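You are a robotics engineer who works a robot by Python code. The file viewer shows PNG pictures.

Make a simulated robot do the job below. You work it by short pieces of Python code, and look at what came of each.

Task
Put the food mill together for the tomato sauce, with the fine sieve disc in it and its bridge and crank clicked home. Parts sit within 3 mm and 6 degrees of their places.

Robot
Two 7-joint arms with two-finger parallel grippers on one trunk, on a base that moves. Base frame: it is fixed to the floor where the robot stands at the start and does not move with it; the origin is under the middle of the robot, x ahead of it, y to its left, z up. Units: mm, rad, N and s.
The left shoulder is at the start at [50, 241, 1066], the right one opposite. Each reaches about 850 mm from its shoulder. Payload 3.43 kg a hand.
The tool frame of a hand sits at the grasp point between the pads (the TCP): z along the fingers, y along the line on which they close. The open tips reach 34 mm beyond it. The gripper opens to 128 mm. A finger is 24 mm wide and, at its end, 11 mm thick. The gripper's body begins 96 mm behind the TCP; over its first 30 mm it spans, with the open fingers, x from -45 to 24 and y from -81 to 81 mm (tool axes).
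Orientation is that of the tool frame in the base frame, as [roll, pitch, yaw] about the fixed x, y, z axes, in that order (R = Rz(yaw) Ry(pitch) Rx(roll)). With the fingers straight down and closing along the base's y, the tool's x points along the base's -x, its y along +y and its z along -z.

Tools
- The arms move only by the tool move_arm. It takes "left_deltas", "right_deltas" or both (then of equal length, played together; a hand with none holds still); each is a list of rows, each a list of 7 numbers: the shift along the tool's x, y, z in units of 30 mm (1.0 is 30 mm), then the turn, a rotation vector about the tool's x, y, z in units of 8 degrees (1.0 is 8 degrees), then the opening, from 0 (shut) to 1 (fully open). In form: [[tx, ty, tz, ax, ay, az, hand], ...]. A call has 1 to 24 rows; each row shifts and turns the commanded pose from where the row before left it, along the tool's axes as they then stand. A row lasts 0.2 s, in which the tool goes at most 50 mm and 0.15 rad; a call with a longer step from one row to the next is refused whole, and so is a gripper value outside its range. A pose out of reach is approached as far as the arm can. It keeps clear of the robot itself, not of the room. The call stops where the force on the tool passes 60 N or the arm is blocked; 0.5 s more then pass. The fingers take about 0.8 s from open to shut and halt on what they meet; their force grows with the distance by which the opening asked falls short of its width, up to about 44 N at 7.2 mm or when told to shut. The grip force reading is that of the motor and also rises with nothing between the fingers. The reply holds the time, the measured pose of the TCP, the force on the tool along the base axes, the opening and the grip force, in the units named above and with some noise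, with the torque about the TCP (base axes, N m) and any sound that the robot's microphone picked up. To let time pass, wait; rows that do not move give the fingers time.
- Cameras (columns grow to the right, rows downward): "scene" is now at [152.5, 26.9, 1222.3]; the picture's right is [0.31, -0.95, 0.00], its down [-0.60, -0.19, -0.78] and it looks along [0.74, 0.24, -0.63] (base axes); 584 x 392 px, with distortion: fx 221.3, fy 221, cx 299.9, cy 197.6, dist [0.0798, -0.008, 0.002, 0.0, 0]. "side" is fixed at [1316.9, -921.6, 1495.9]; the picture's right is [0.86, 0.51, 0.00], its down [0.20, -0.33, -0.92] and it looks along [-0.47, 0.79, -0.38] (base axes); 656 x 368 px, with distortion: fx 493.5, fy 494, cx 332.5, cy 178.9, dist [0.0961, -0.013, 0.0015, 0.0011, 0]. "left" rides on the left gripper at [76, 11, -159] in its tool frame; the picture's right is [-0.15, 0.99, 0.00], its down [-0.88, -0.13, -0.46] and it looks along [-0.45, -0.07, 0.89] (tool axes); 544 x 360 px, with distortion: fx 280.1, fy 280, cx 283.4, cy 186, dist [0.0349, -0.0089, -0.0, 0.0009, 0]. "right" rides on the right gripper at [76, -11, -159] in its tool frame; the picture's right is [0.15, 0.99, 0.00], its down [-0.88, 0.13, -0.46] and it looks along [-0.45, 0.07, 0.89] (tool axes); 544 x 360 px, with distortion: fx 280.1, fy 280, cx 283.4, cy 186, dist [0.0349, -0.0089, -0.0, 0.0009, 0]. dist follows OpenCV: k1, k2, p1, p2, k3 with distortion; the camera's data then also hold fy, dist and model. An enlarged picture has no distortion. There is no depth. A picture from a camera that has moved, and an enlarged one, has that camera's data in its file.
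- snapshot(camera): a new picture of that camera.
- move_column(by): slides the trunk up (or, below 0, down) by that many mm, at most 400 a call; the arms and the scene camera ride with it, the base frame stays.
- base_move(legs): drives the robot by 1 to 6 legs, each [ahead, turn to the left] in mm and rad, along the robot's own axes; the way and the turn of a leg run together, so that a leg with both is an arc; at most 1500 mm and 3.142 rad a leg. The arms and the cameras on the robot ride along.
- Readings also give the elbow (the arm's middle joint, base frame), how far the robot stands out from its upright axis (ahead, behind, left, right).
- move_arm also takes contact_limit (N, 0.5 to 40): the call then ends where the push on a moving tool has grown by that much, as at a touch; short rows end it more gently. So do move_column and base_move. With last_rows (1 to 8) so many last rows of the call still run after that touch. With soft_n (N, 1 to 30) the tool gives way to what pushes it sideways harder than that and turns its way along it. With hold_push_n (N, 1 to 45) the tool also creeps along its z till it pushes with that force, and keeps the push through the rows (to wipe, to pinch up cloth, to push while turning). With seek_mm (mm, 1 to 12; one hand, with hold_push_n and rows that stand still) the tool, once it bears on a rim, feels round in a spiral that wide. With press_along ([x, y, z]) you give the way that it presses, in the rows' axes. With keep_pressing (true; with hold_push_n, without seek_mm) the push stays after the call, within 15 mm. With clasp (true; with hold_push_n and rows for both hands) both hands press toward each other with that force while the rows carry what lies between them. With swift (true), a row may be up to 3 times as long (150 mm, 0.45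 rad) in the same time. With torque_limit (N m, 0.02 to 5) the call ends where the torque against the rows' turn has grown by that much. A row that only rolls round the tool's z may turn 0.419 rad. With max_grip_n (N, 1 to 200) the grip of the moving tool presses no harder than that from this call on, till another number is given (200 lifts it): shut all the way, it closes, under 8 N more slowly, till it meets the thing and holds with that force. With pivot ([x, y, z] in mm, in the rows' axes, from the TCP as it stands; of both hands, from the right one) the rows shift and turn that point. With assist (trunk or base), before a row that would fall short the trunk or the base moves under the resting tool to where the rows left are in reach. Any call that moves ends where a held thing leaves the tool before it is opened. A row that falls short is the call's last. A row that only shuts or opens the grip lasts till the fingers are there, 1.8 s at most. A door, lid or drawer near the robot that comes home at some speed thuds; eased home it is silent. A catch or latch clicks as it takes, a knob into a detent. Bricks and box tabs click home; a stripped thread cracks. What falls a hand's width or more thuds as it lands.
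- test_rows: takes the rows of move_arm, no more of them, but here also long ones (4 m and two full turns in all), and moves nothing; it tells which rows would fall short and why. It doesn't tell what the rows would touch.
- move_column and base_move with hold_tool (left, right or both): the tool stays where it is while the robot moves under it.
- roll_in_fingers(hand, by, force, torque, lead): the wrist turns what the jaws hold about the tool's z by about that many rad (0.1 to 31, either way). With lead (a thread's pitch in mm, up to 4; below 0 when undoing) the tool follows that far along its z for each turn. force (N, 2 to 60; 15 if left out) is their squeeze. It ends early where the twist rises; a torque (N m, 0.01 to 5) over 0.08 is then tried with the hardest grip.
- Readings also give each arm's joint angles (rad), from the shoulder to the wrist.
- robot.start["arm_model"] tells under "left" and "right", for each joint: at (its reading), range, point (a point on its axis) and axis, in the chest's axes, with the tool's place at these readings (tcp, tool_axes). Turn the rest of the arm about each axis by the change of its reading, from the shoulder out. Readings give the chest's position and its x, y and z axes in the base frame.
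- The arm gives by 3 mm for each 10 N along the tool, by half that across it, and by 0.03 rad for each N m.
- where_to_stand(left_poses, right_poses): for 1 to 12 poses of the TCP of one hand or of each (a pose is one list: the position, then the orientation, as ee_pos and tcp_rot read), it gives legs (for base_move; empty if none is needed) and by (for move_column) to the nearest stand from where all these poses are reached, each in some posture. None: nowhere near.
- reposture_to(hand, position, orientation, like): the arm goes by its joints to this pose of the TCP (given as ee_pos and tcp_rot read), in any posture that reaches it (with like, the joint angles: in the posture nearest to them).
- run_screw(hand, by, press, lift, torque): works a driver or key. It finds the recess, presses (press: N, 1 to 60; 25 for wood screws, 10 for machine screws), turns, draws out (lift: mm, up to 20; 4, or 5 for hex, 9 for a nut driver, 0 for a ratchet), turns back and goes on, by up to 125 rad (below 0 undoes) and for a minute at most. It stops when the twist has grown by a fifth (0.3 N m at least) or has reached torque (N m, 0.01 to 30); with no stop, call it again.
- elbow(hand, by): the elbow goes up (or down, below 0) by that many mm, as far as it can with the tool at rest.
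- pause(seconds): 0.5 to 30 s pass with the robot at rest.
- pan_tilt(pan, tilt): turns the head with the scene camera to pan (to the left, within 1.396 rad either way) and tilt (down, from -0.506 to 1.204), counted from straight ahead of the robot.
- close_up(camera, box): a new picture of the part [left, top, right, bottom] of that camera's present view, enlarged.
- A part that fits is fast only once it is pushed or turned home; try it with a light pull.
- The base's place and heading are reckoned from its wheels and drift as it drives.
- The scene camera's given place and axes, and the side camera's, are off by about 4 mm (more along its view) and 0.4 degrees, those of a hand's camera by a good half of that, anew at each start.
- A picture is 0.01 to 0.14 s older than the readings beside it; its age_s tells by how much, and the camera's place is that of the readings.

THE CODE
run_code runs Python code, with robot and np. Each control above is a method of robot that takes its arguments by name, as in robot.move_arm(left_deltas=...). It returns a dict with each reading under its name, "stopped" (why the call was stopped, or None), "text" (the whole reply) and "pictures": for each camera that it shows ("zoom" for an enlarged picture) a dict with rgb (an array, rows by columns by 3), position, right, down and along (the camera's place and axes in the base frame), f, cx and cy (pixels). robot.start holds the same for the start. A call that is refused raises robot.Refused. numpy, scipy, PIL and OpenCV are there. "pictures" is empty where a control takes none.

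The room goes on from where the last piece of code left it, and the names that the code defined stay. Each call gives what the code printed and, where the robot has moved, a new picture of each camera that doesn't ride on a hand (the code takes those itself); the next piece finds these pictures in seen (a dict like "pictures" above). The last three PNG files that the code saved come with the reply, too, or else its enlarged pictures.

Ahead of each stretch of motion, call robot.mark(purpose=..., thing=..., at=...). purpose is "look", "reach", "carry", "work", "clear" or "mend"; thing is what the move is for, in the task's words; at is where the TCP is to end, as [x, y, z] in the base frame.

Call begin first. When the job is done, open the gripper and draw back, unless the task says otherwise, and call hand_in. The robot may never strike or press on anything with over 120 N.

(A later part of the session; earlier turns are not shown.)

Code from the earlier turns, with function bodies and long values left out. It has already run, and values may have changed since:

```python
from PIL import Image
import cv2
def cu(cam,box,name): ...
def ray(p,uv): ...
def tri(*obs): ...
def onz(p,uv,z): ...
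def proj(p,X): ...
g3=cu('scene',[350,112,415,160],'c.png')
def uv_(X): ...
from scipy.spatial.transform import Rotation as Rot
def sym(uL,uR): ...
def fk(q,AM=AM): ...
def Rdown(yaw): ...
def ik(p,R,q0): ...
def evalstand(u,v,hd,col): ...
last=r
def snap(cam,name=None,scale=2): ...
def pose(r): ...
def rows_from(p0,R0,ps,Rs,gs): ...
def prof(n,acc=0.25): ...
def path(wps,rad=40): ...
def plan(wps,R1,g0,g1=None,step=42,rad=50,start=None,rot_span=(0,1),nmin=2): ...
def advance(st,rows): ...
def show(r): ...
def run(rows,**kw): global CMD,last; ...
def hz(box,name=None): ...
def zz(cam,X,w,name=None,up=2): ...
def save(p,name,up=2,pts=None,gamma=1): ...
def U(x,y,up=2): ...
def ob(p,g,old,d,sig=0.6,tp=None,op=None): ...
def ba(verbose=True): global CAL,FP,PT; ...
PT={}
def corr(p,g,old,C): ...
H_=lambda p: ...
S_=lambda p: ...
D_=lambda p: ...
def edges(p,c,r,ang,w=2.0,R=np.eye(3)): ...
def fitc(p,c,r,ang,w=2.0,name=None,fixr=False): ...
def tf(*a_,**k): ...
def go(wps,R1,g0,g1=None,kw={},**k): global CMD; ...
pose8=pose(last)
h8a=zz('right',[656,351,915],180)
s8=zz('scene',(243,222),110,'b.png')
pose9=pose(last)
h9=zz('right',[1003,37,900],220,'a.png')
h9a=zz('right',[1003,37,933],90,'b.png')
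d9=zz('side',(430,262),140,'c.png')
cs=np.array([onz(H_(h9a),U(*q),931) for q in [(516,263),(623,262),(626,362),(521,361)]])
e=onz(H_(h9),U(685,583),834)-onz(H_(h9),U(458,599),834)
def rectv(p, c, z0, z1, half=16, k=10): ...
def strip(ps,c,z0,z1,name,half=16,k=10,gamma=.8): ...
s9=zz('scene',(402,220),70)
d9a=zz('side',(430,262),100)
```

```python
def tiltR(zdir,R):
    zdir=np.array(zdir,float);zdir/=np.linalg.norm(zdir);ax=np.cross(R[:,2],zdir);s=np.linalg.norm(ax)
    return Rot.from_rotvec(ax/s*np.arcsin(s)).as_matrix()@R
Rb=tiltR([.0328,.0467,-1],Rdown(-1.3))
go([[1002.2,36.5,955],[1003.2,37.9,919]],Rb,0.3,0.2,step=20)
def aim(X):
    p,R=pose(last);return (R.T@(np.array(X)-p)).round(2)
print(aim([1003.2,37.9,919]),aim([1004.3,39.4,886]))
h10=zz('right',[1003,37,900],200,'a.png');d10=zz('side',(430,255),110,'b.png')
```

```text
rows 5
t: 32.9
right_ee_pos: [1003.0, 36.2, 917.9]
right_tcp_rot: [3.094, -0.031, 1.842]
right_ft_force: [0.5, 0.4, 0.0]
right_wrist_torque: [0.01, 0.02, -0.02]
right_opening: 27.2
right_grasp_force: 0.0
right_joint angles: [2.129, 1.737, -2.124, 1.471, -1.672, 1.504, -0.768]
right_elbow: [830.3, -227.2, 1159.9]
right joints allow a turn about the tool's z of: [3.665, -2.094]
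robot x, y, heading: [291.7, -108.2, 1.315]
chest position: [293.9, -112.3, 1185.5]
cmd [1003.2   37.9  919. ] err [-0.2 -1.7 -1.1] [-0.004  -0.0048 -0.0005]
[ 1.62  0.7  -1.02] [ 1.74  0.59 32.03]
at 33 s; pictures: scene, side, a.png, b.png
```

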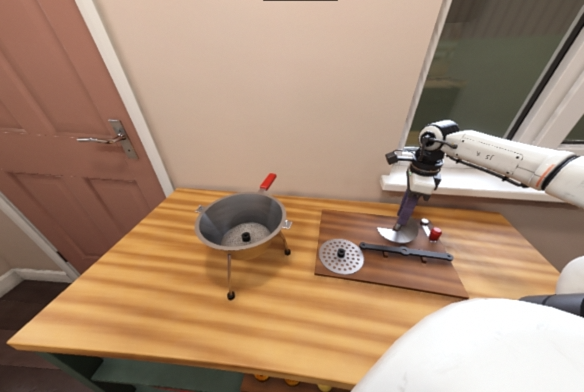

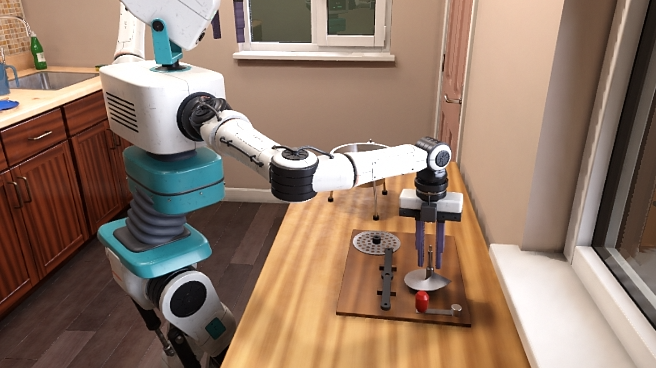

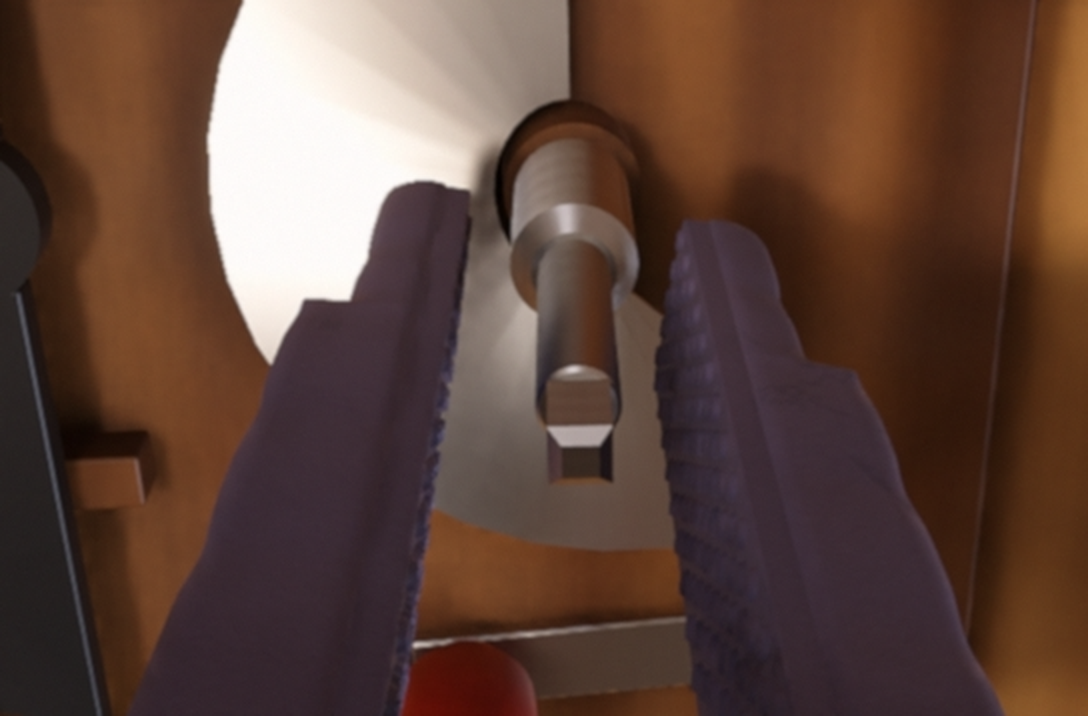

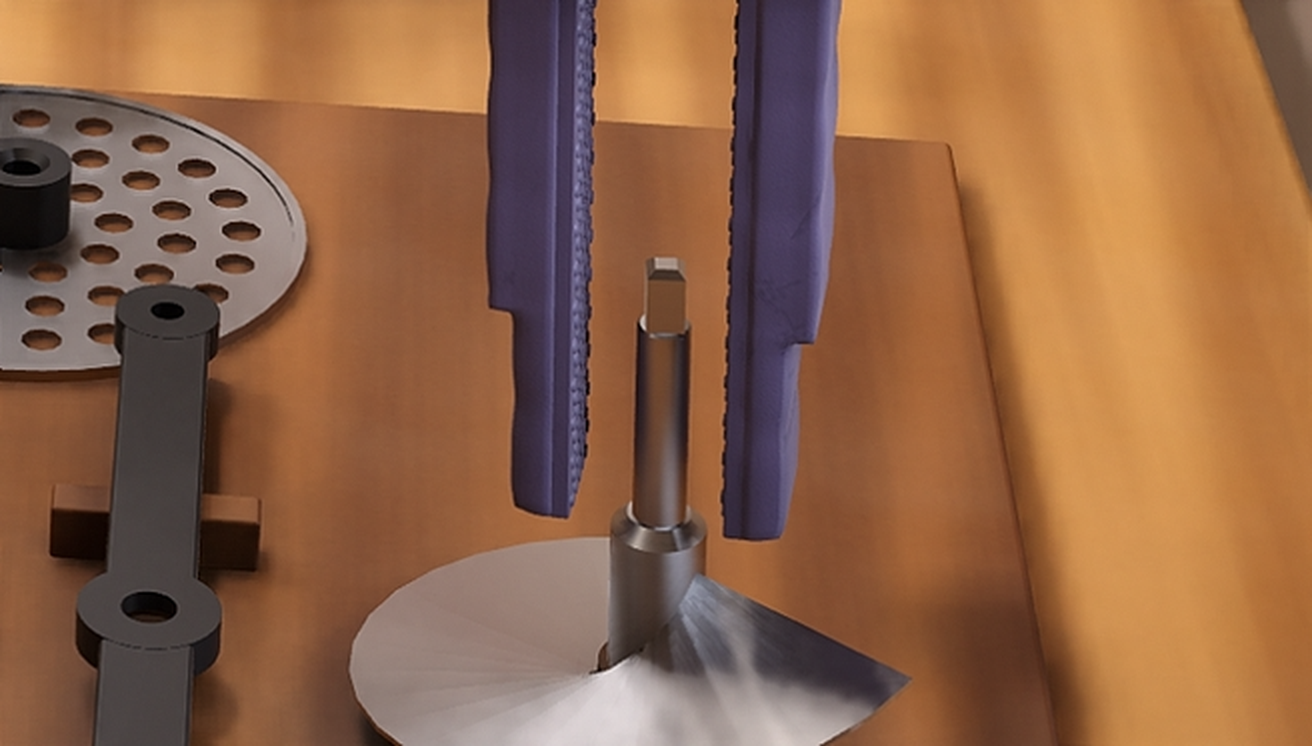

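```python
pose10=pose(last)
ob(h10,'hand',0,{'shaft':U(581,463)},.3);ob(d10,'side',1,{'S--':U(489,308),'S-+':U(817,343)},.5,pose10,27.2)
CMD=pose(last)
run([[0.035,0.015,-0.02,0,0,0,0.15],[0,0,0,0,0,0,0]])
h11=zz('right',[1003,37,900],200,'a.png');d11=zz('side',(430,255),110,'b.png');pose11=pose(last)
```

```text
t: 33.6
right_ee_pos: [1002.4, 37.6, 918.9]
right_tcp_rot: [3.094, -0.031, 1.842]
right_ft_force: [0.6, -0.4, 0.2]
right_wrist_torque: [-0.04, 0.01, -0.03]
right_opening: 8.8
right_grasp_force: 43.7
right_joint angles: [2.129, 1.731, -2.124, 1.466, -1.669, 1.504, -0.768]
right_elbow: [834.7, -225.7, 1159.3]
right joints allow a turn about the tool's z of: [3.665, -2.094]
robot x, y, heading: [291.7, -108.3, 1.315]
chest position: [294.0, -112.4, 1185.5]
cmd [1003.1   37.3  918.6] err [-0.7  0.3  0.3] [0. 0. 0.]
at 34 s; pictures: scene, side, a.png, b.png
```

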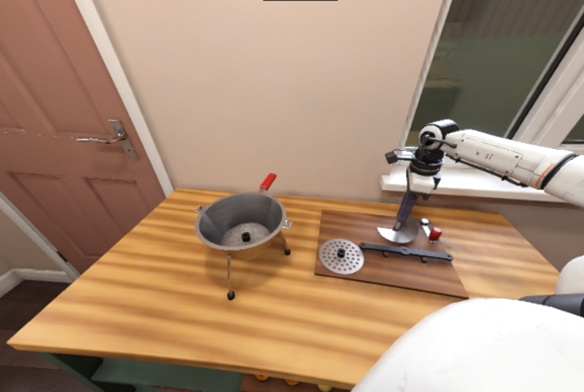

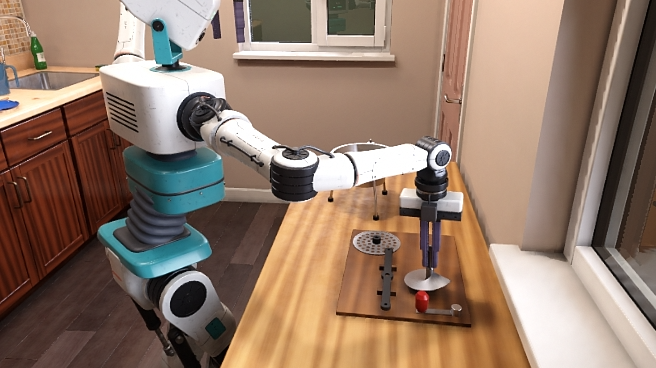

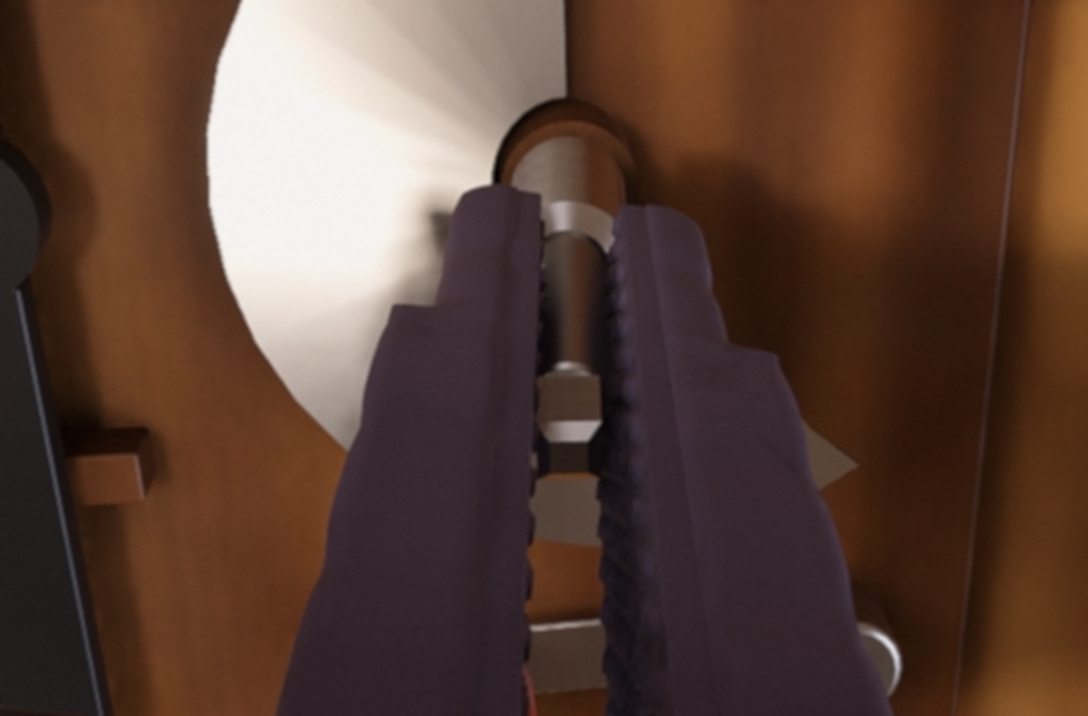

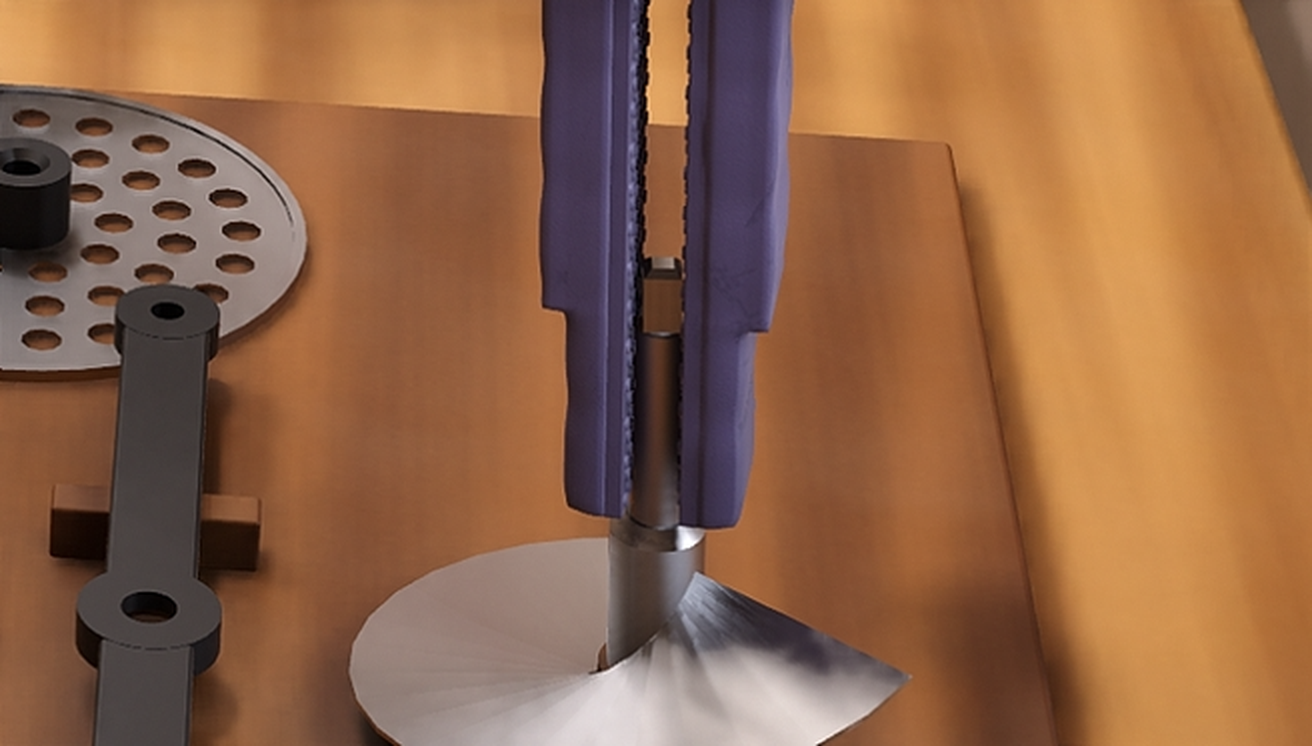

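```python
robot.mark(purpose='carry',thing='blade shaft of the food mill',at=[655.9,352.3,999])
CMD=pose(last);p0,R0=CMD
rows=rows_from(p0,R0,[p0+[0,0,3],p0+[0,0,9],p0+[0,0,18]],[R0]*3,[0]*3)
rows+=plan([[1002,38,985],[880,150,1122],[655.9,352.3,1120],[655.9,352.3,1095]],Rdown(-1.3),0,rad=70,start=advance(CMD,rows),rot_span=(0,.5))
print(len(rows),robot.test_rows(right_deltas=rows)['text']);run(rows);pose12=pose(last)
h12=zz('right',[656,352,1020],200,'a.png');s12=zz('scene',[656,352,1015],110,'b.png');d12=zz('side',(366,140),90,'c.png')
```

```text
22 every row is in reach
t: 38.4
right_ee_pos: [654.7, 351.7, 1096.3]
right_tcp_rot: [3.14, -0.003, 1.844]
right_ft_force: [0.2, -0.2, -1.1]
right_wrist_torque: [0.02, 0.0, 0.0]
right_opening: 8.8
right_grasp_force: 43.9
right_joint angles: [2.044, 0.588, -1.88, 1.286, -1.19, 1.646, 0.12]
right_elbow: [750.1, 67.3, 1304.3]
right joints allow a turn about the tool's z of: [2.967, -3.142]
robot x, y, heading: [291.7, -108.2, 1.315]
chest position: [294.0, -112.2, 1185.1]
cmd [ 655.9  352.3 1095. ] err [-1.2 -0.6  1.3] [ 0.0033 -0.0007  0.0024]
at 38 s; pictures: scene, side, a.png, b.png, c.png
```

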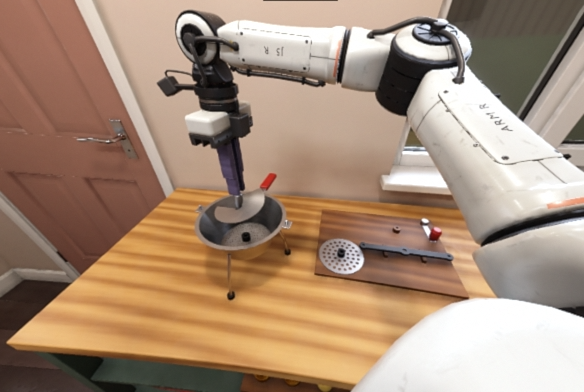

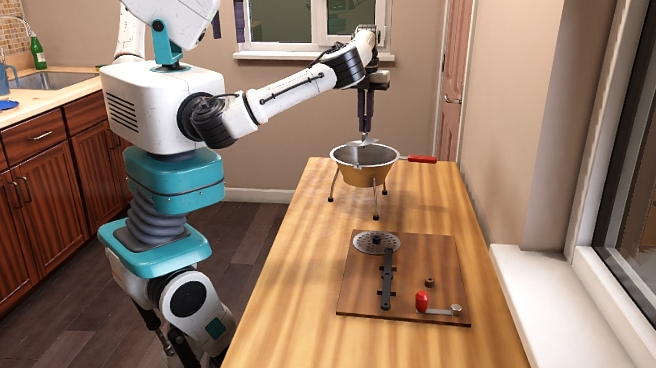

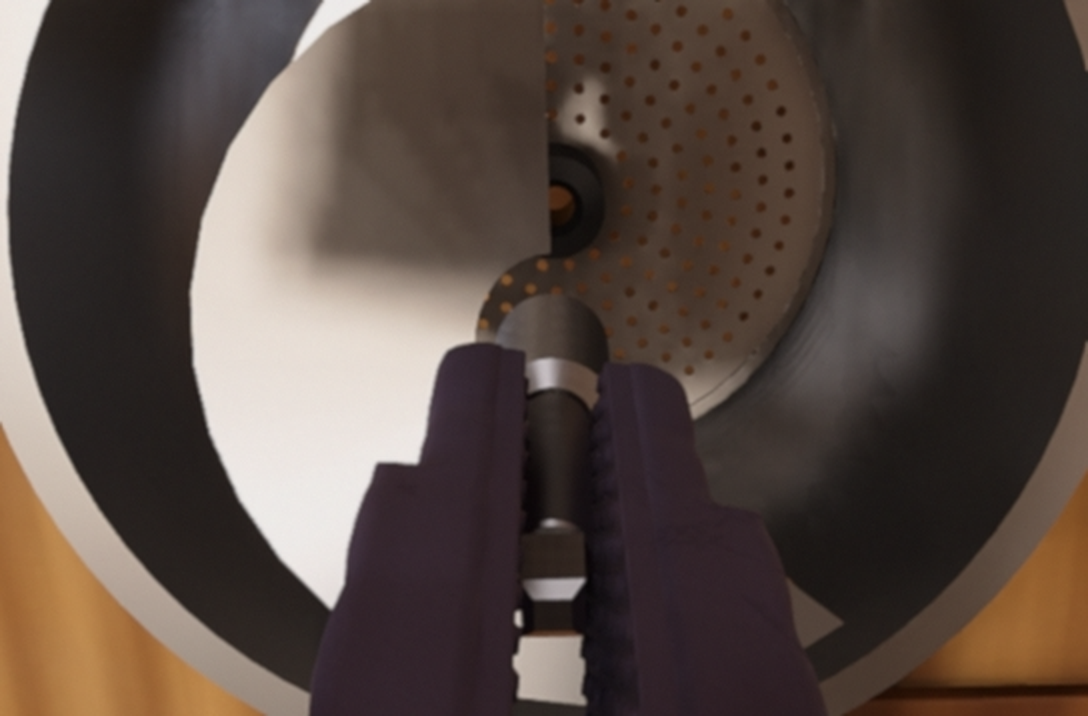

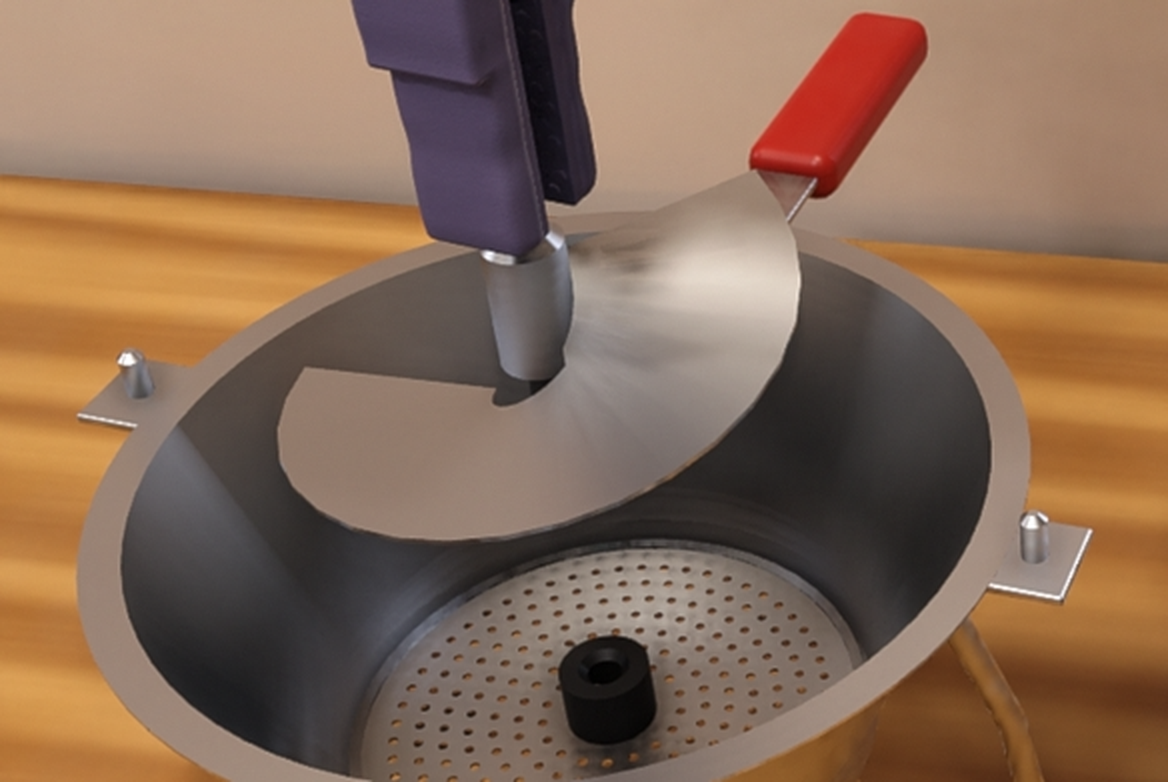

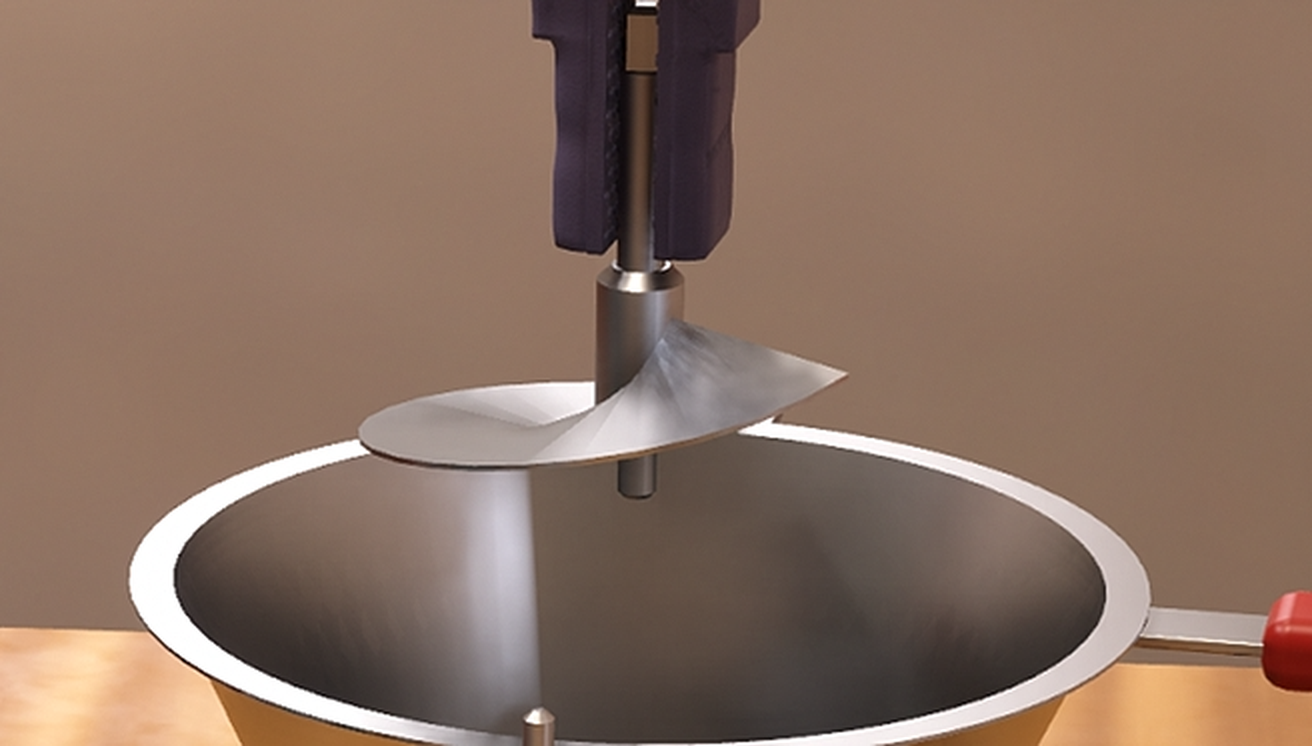

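```python
ob(d12,'side',1,{'S--':U(531,37),'S-+':U(736,52)},.5,pose12,8.8);ob(s12,'scene',0,{'S+-':U(369,66),'S--':U(478,86)},.5,pose12,8.8)
ob(d12,'side',1,{'pinR':U(539,709)},.4)
ba(False);print(PT['hub'],CAL)
s12b=zz('scene',[656,352,985],95)
strip([S_(s12b),D_(d12),H_(h12)],PT['hub'],905,1075,'a.png',half=20,k=7,gamma=.6)
```

```text
[655.77871467 352.46548338 925.2240825 ] {'hand': array([-2.31733021,  0.99937419, -0.6633252 , -0.00681703, -0.00006991,
        0.00581702]), 'scene': array([ 1.07734194, -0.34898586,  6.18826072, -0.00507826,  0.00521564,
       -0.00513136]), 'side': array([ 1.62781303, -0.26655075, -4.98464827, -0.00182904, -0.00505745,
        0.00247997]), 'T': array([-13.99217286,  16.53710983,   0.44265018,   0.03512895,
         0.00067982,   0.00050124])}
right dir [ 0.793 -0.61   0.   ]
right dir [0.874 0.486 0.   ]
right dir [-0.901 -0.433  0.   ]
at 38 s; pictures: a.png
```

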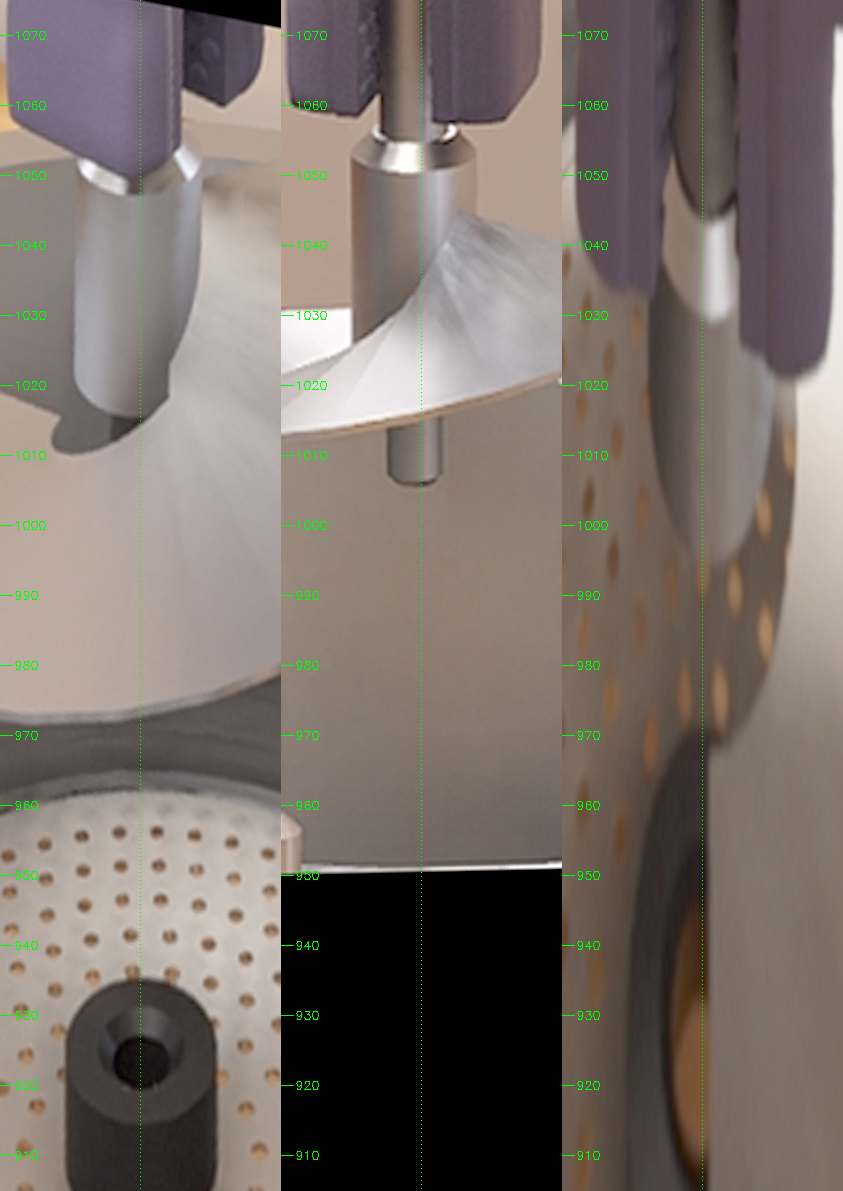

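```python
go([[655.2,352.0,1021]],pose(last)[1],0,step=22)
s13=zz('scene',[656,352,945],95);h13=zz('right',[656,352,945],150);d13=zz('side',(366,150),90);pose13=pose(last)
strip([S_(s13),D_(d13),H_(h13)],PT['hub'],900,1040,'a.png',half=20,k=7,gamma=.6)
```

```text
rows 5
t: 39.9
right_ee_pos: [656.7, 353.2, 1020.8]
right_tcp_rot: [3.141, -0.003, 1.844]
right_ft_force: [0.2, -0.6, -1.5]
right_wrist_torque: [0.03, -0.02, 0.02]
right_opening: 8.8
right_grasp_force: 43.9
right_joint angles: [1.929, 0.63, -1.913, 1.381, -1.267, 1.504, 0.161]
right_elbow: [762.0, 70.6, 1266.6]
right joints allow a turn about the tool's z of: [2.967, -3.142]
robot x, y, heading: [291.7, -108.2, 1.315]
chest position: [294.0, -112.2, 1185.1]
cmd [ 655.2  352.  1021. ] err [ 1.5  1.2 -0.2] [-0.0003  0.001   0.    ]
right dir [ 0.793 -0.61   0.   ]
right dir [0.874 0.486 0.   ]
right dir [-0.903 -0.431  0.   ]
at 40 s; pictures: scene, side, a.png
```

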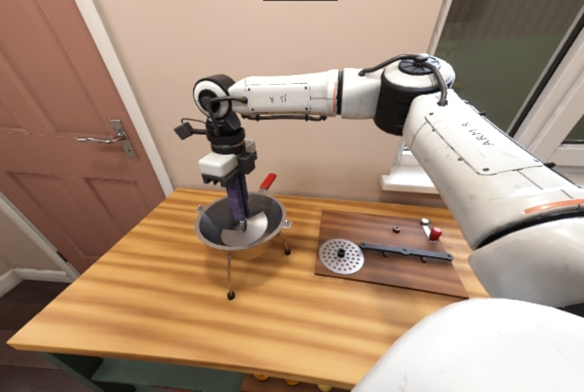

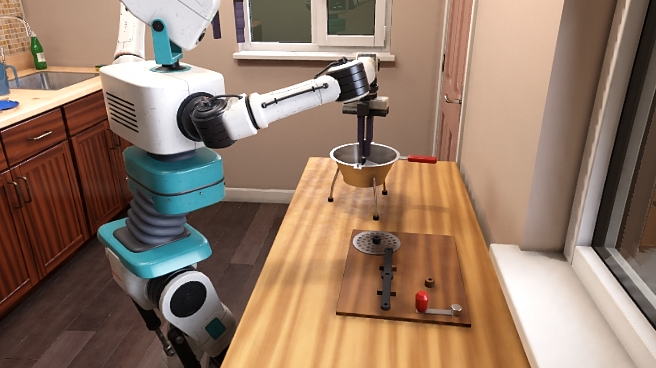

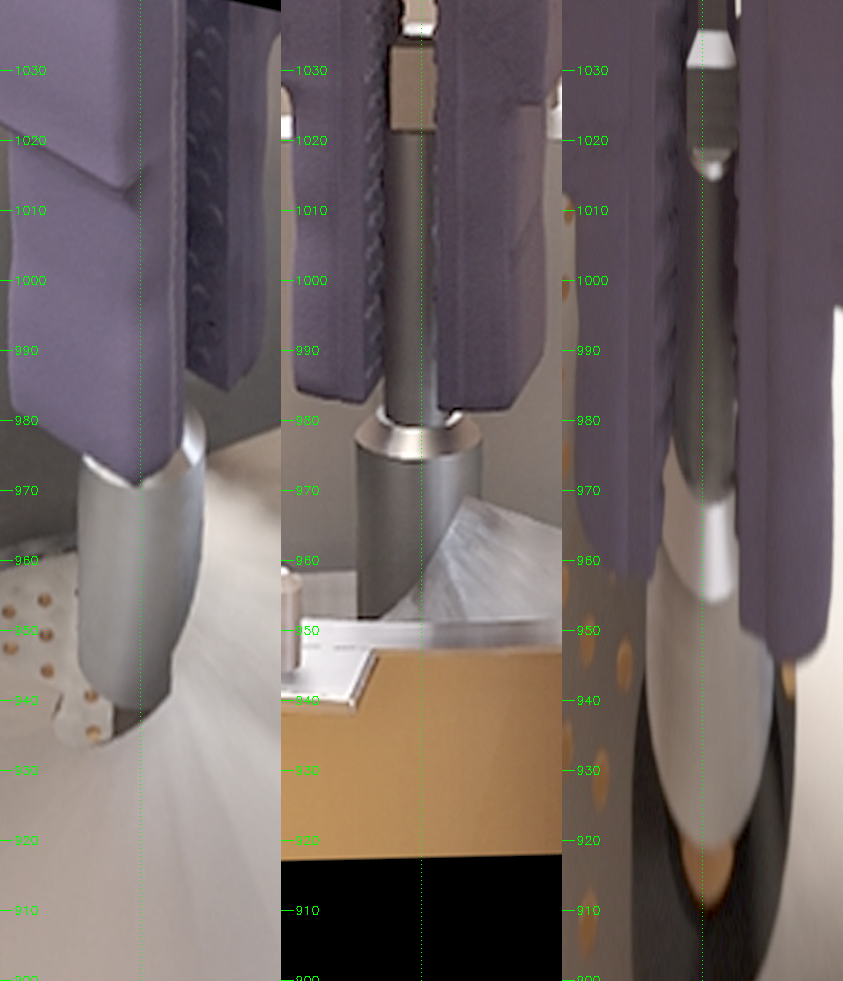

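```python
def rel(wps,g0,g1=None,dR=None,kw={},**k):
    p,R=pose(last)
    return go([p+np.array(w) for w in wps],R if dR is None else Rot.from_rotvec(dR).as_matrix()@R,g0,g1,kw=kw,**k)
rel([[0.15,0.1,-26]],0,step=3.5,kw=dict(contact_limit=5))
s14=zz('scene',[656,352,945],95,'b.png');h14=zz('right',[656,352,925],240,'c.png');d14=zz('side',(366,150),90);pose14=pose(last)
strip([S_(s14),D_(d14),H_(h14)],PT['hub'],900,1040,'a.png',half=20,k=7,gamma=.6)
```

```text
rows 10
t: 42.5
right_ee_pos: [656.0, 352.7, 1000.1]
right_tcp_rot: [3.14, -0.003, 1.844]
right_ft_force: [-0.1, 0.5, 0.9]
right_wrist_torque: [-0.02, -0.05, 0.0]
right_opening: 8.8
right_grasp_force: 44.5
right_joint angles: [1.89, 0.634, -1.922, 1.391, -1.292, 1.464, 0.168]
right_elbow: [766.5, 70.6, 1260.1]
right joints allow a turn about the tool's z of: [2.967, -3.142]
robot x, y, heading: [291.7, -108.2, 1.315]
chest position: [293.9, -112.4, 1185.0]
stopped in row 10 (right hand): the force on the tool changed by as much as was asked; the commanded pose now lies on the row's line, as far along as the tool got
cmd [656.8 353.3 994.8] err [-0.9 -0.6  5.3] [ 0.0003 -0.001  -0.    ]
right dir [ 0.793 -0.609  0.   ]
right dir [0.874 0.486 0.   ]
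right dir [-0.906 -0.422  0.   ]
at 43 s; pictures: scene, side, b.png, c.png, a.png
```

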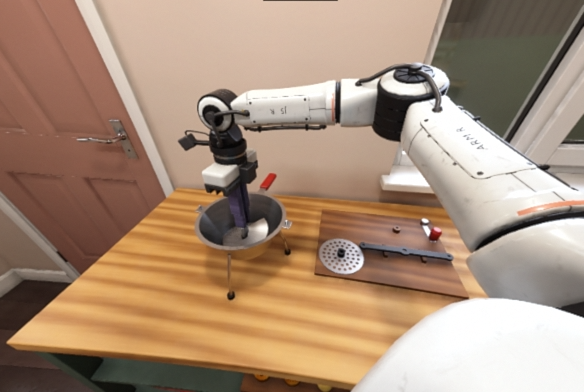

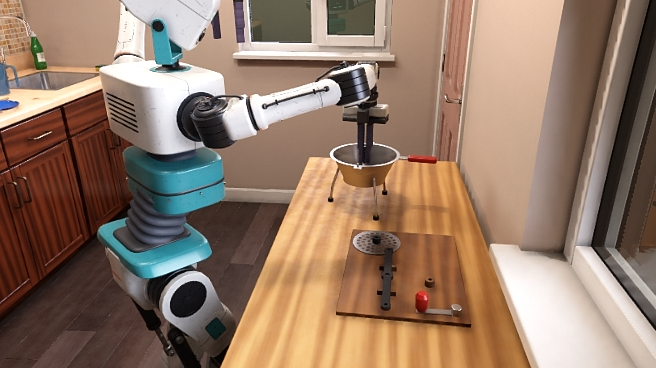

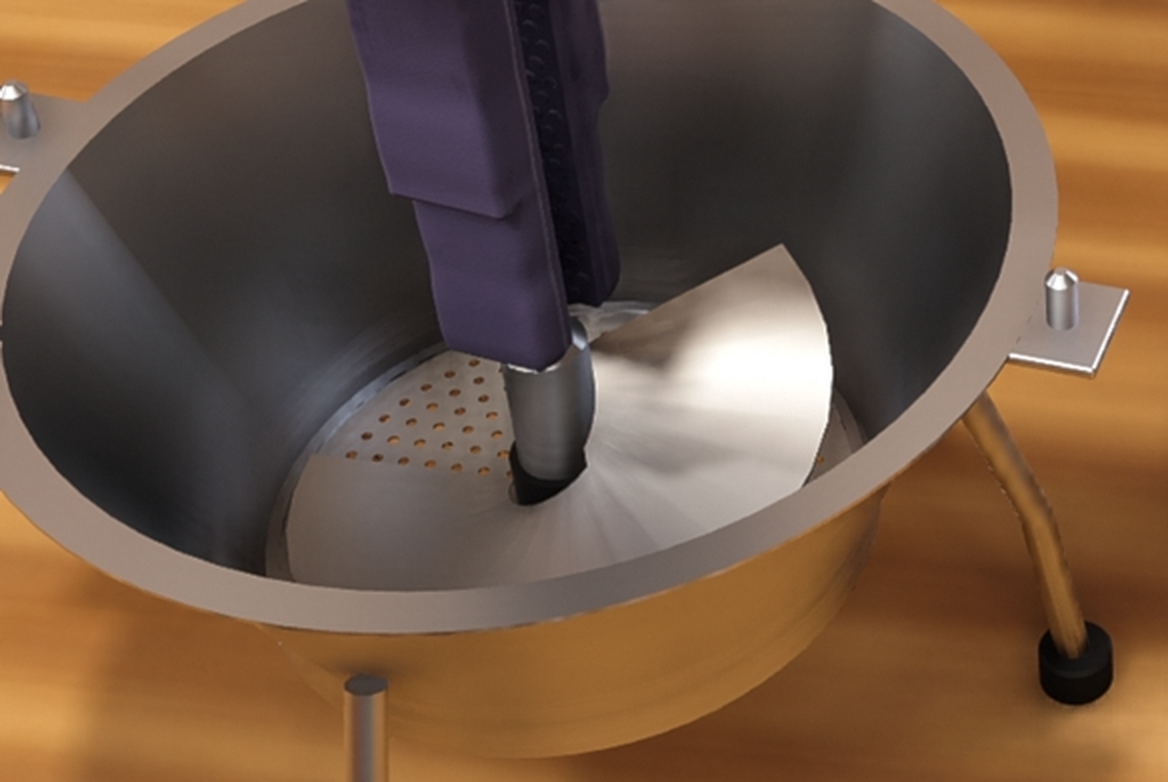

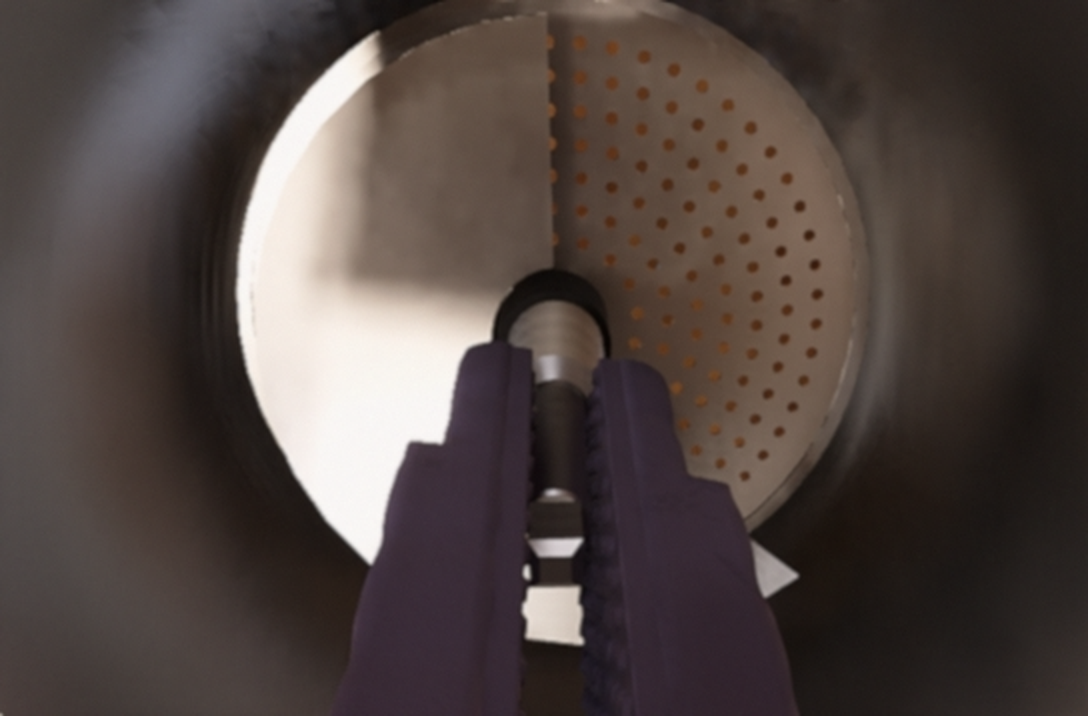

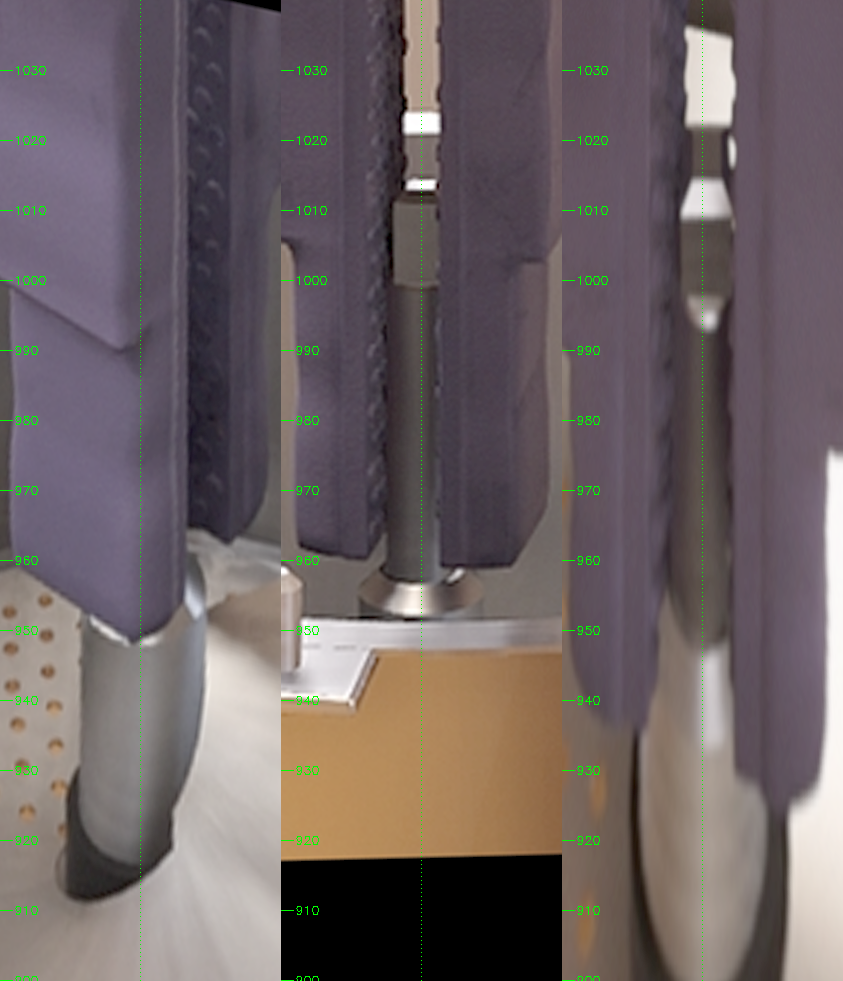

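```python
robot.mark(purpose='clear',thing='blade shaft of the food mill',at=[656,352,1075])
CMD=pose(last)
rows=[[0,0,0,0,0,0,0.3]]+plan([CMD[0]+[0,0,75]],CMD[1],0.3,0.36,step=30)
run(rows);pose15=pose(last)
h15=snap('right','a.png');h15a=zz('right',[655,350,1013],90,'b.png')
s15=zz('scene',(245,215),110,'c.png');d15=zz('side',(366,152),80)
```

```text
t: 44.3
right_ee_pos: [655.8, 351.5, 1075.4]
right_tcp_rot: [3.141, -0.003, 1.844]
right_ft_force: [-0.3, 0.1, -0.6]
right_wrist_torque: [0.04, 0.0, 0.0]
right_opening: 45.0
right_grasp_force: 0.1
right_joint angles: [1.995, 0.609, -1.859, 1.319, -1.23, 1.62, 0.138]
right_elbow: [757.8, 67.9, 1287.0]
right joints allow a turn about the tool's z of: [2.967, -3.142]
robot x, y, heading: [291.7, -108.3, 1.315]
chest position: [294.0, -112.4, 1185.1]
cmd [ 656.   352.7 1075.1] err [-0.2 -1.2  0.3] [-0.0003  0.001   0.    ]
at 44 s; pictures: scene, side, a.png, b.png, c.png
```

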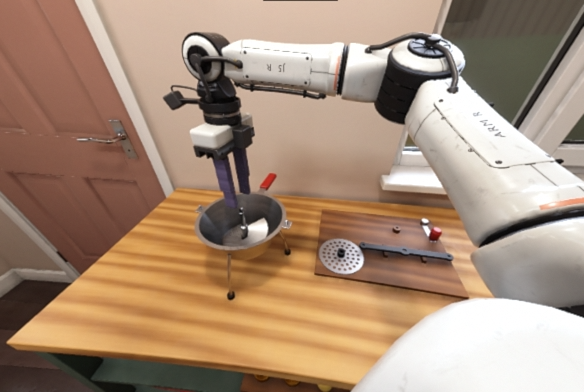

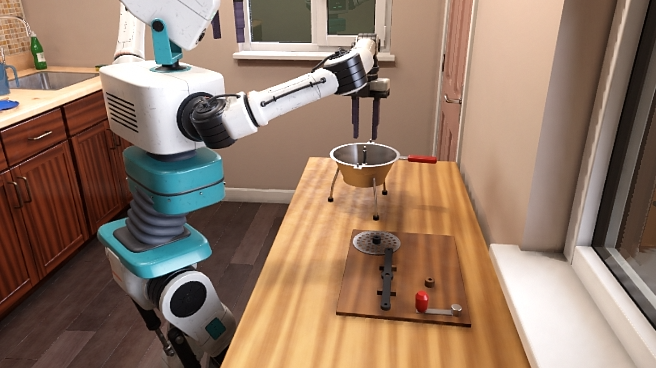

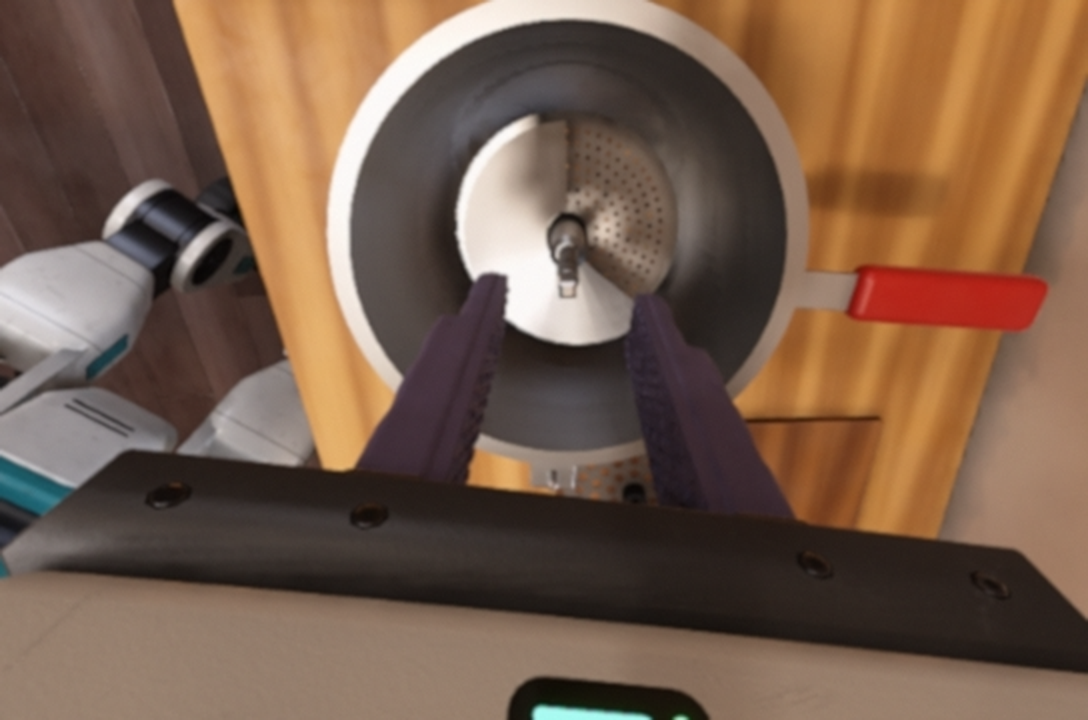

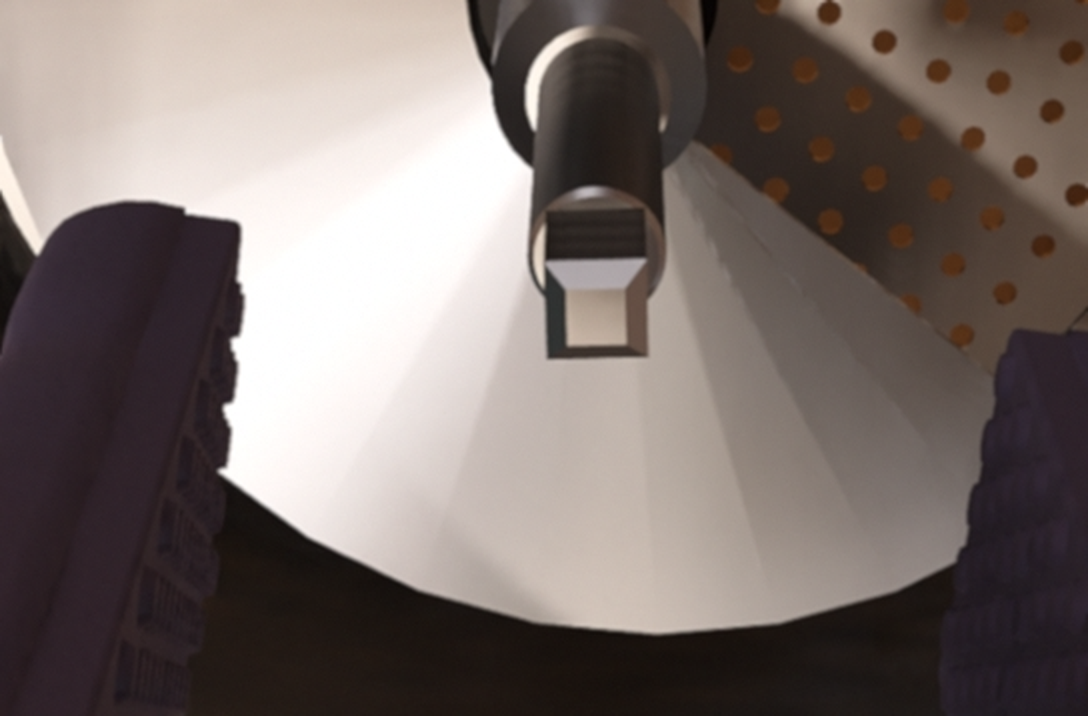

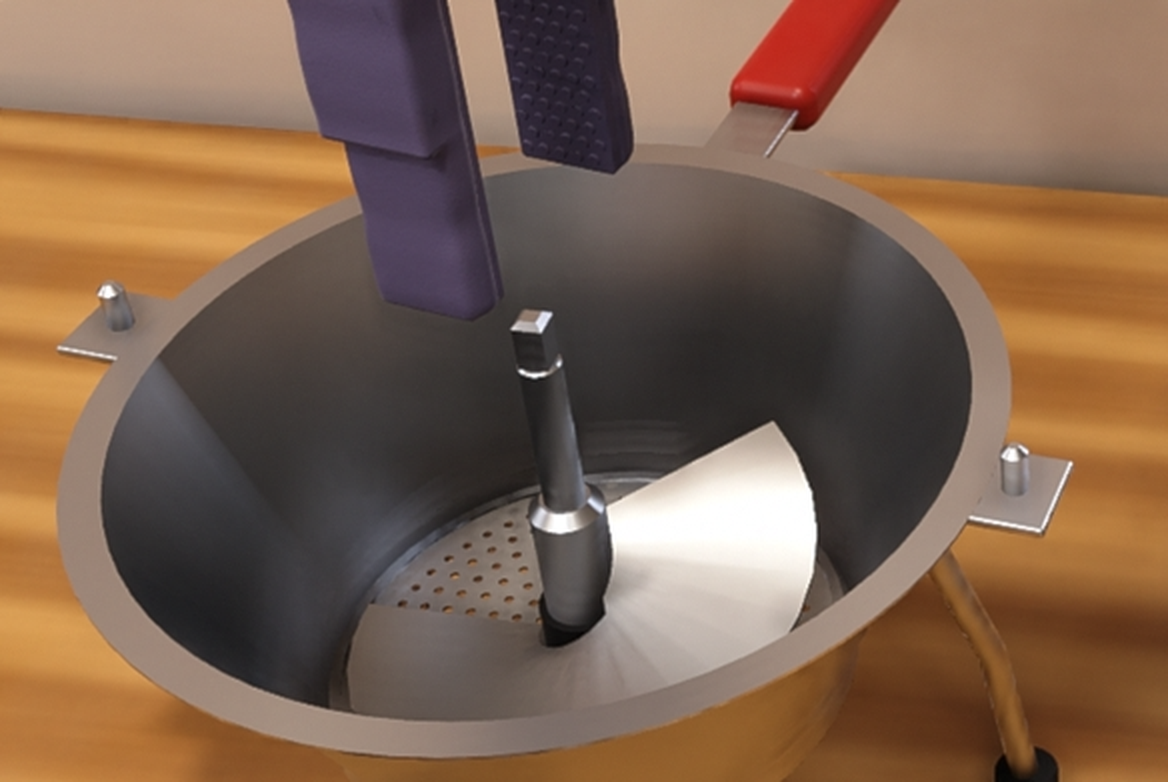

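```python
h15b=zz('right',(278,238),90,'a.png');save(d15,'b.png')
ob(h15a,'hand',0,{'top':U(596,317)},.4);ob(s15,'scene',0,{'top':U(532,318),'pinL':U(110,286),'pinR':U(1016,447)},.4)
print(tri((H_(h15a),U(596,317)),(S_(s15),U(532,318))))
robot.mark(purpose='reach',thing='bridge',at=[917.8,0.8,872])
go([[720,266,1085],[917.8,0.8,1030],[917.8,0.8,920]],Rdown(-1.133),0.36,0.38,rad=80)
pose16=pose(last);h16=snap('right','c.png')
```

```text
(array([ 655.8,  351.3, 1014.1]), [0.2, 0.2])
rows 17
t: 48.2
right_ee_pos: [916.4, 2.7, 919.8]
right_tcp_rot: [-3.14, 0.001, 2.007]
right_ft_force: [-0.6, 0.5, -0.5]
right_wrist_torque: [0.03, -0.02, 0.01]
right_opening: 47.9
right_grasp_force: 0.0
right_joint angles: [1.936, 1.913, -1.92, 1.848, -1.688, 1.602, -0.738]
right_elbow: [808.0, -277.6, 1147.7]
right joints allow a turn about the tool's z of: [3.665, -2.269]
robot x, y, heading: [291.7, -108.3, 1.315]
chest position: [293.9, -112.4, 1185.3]
cmd [917.8   0.8 920. ] err [-1.4  1.9 -0.2] [-0.0016  0.001  -0.0016]
at 48 s; pictures: scene, side, a.png, b.png, c.png
```

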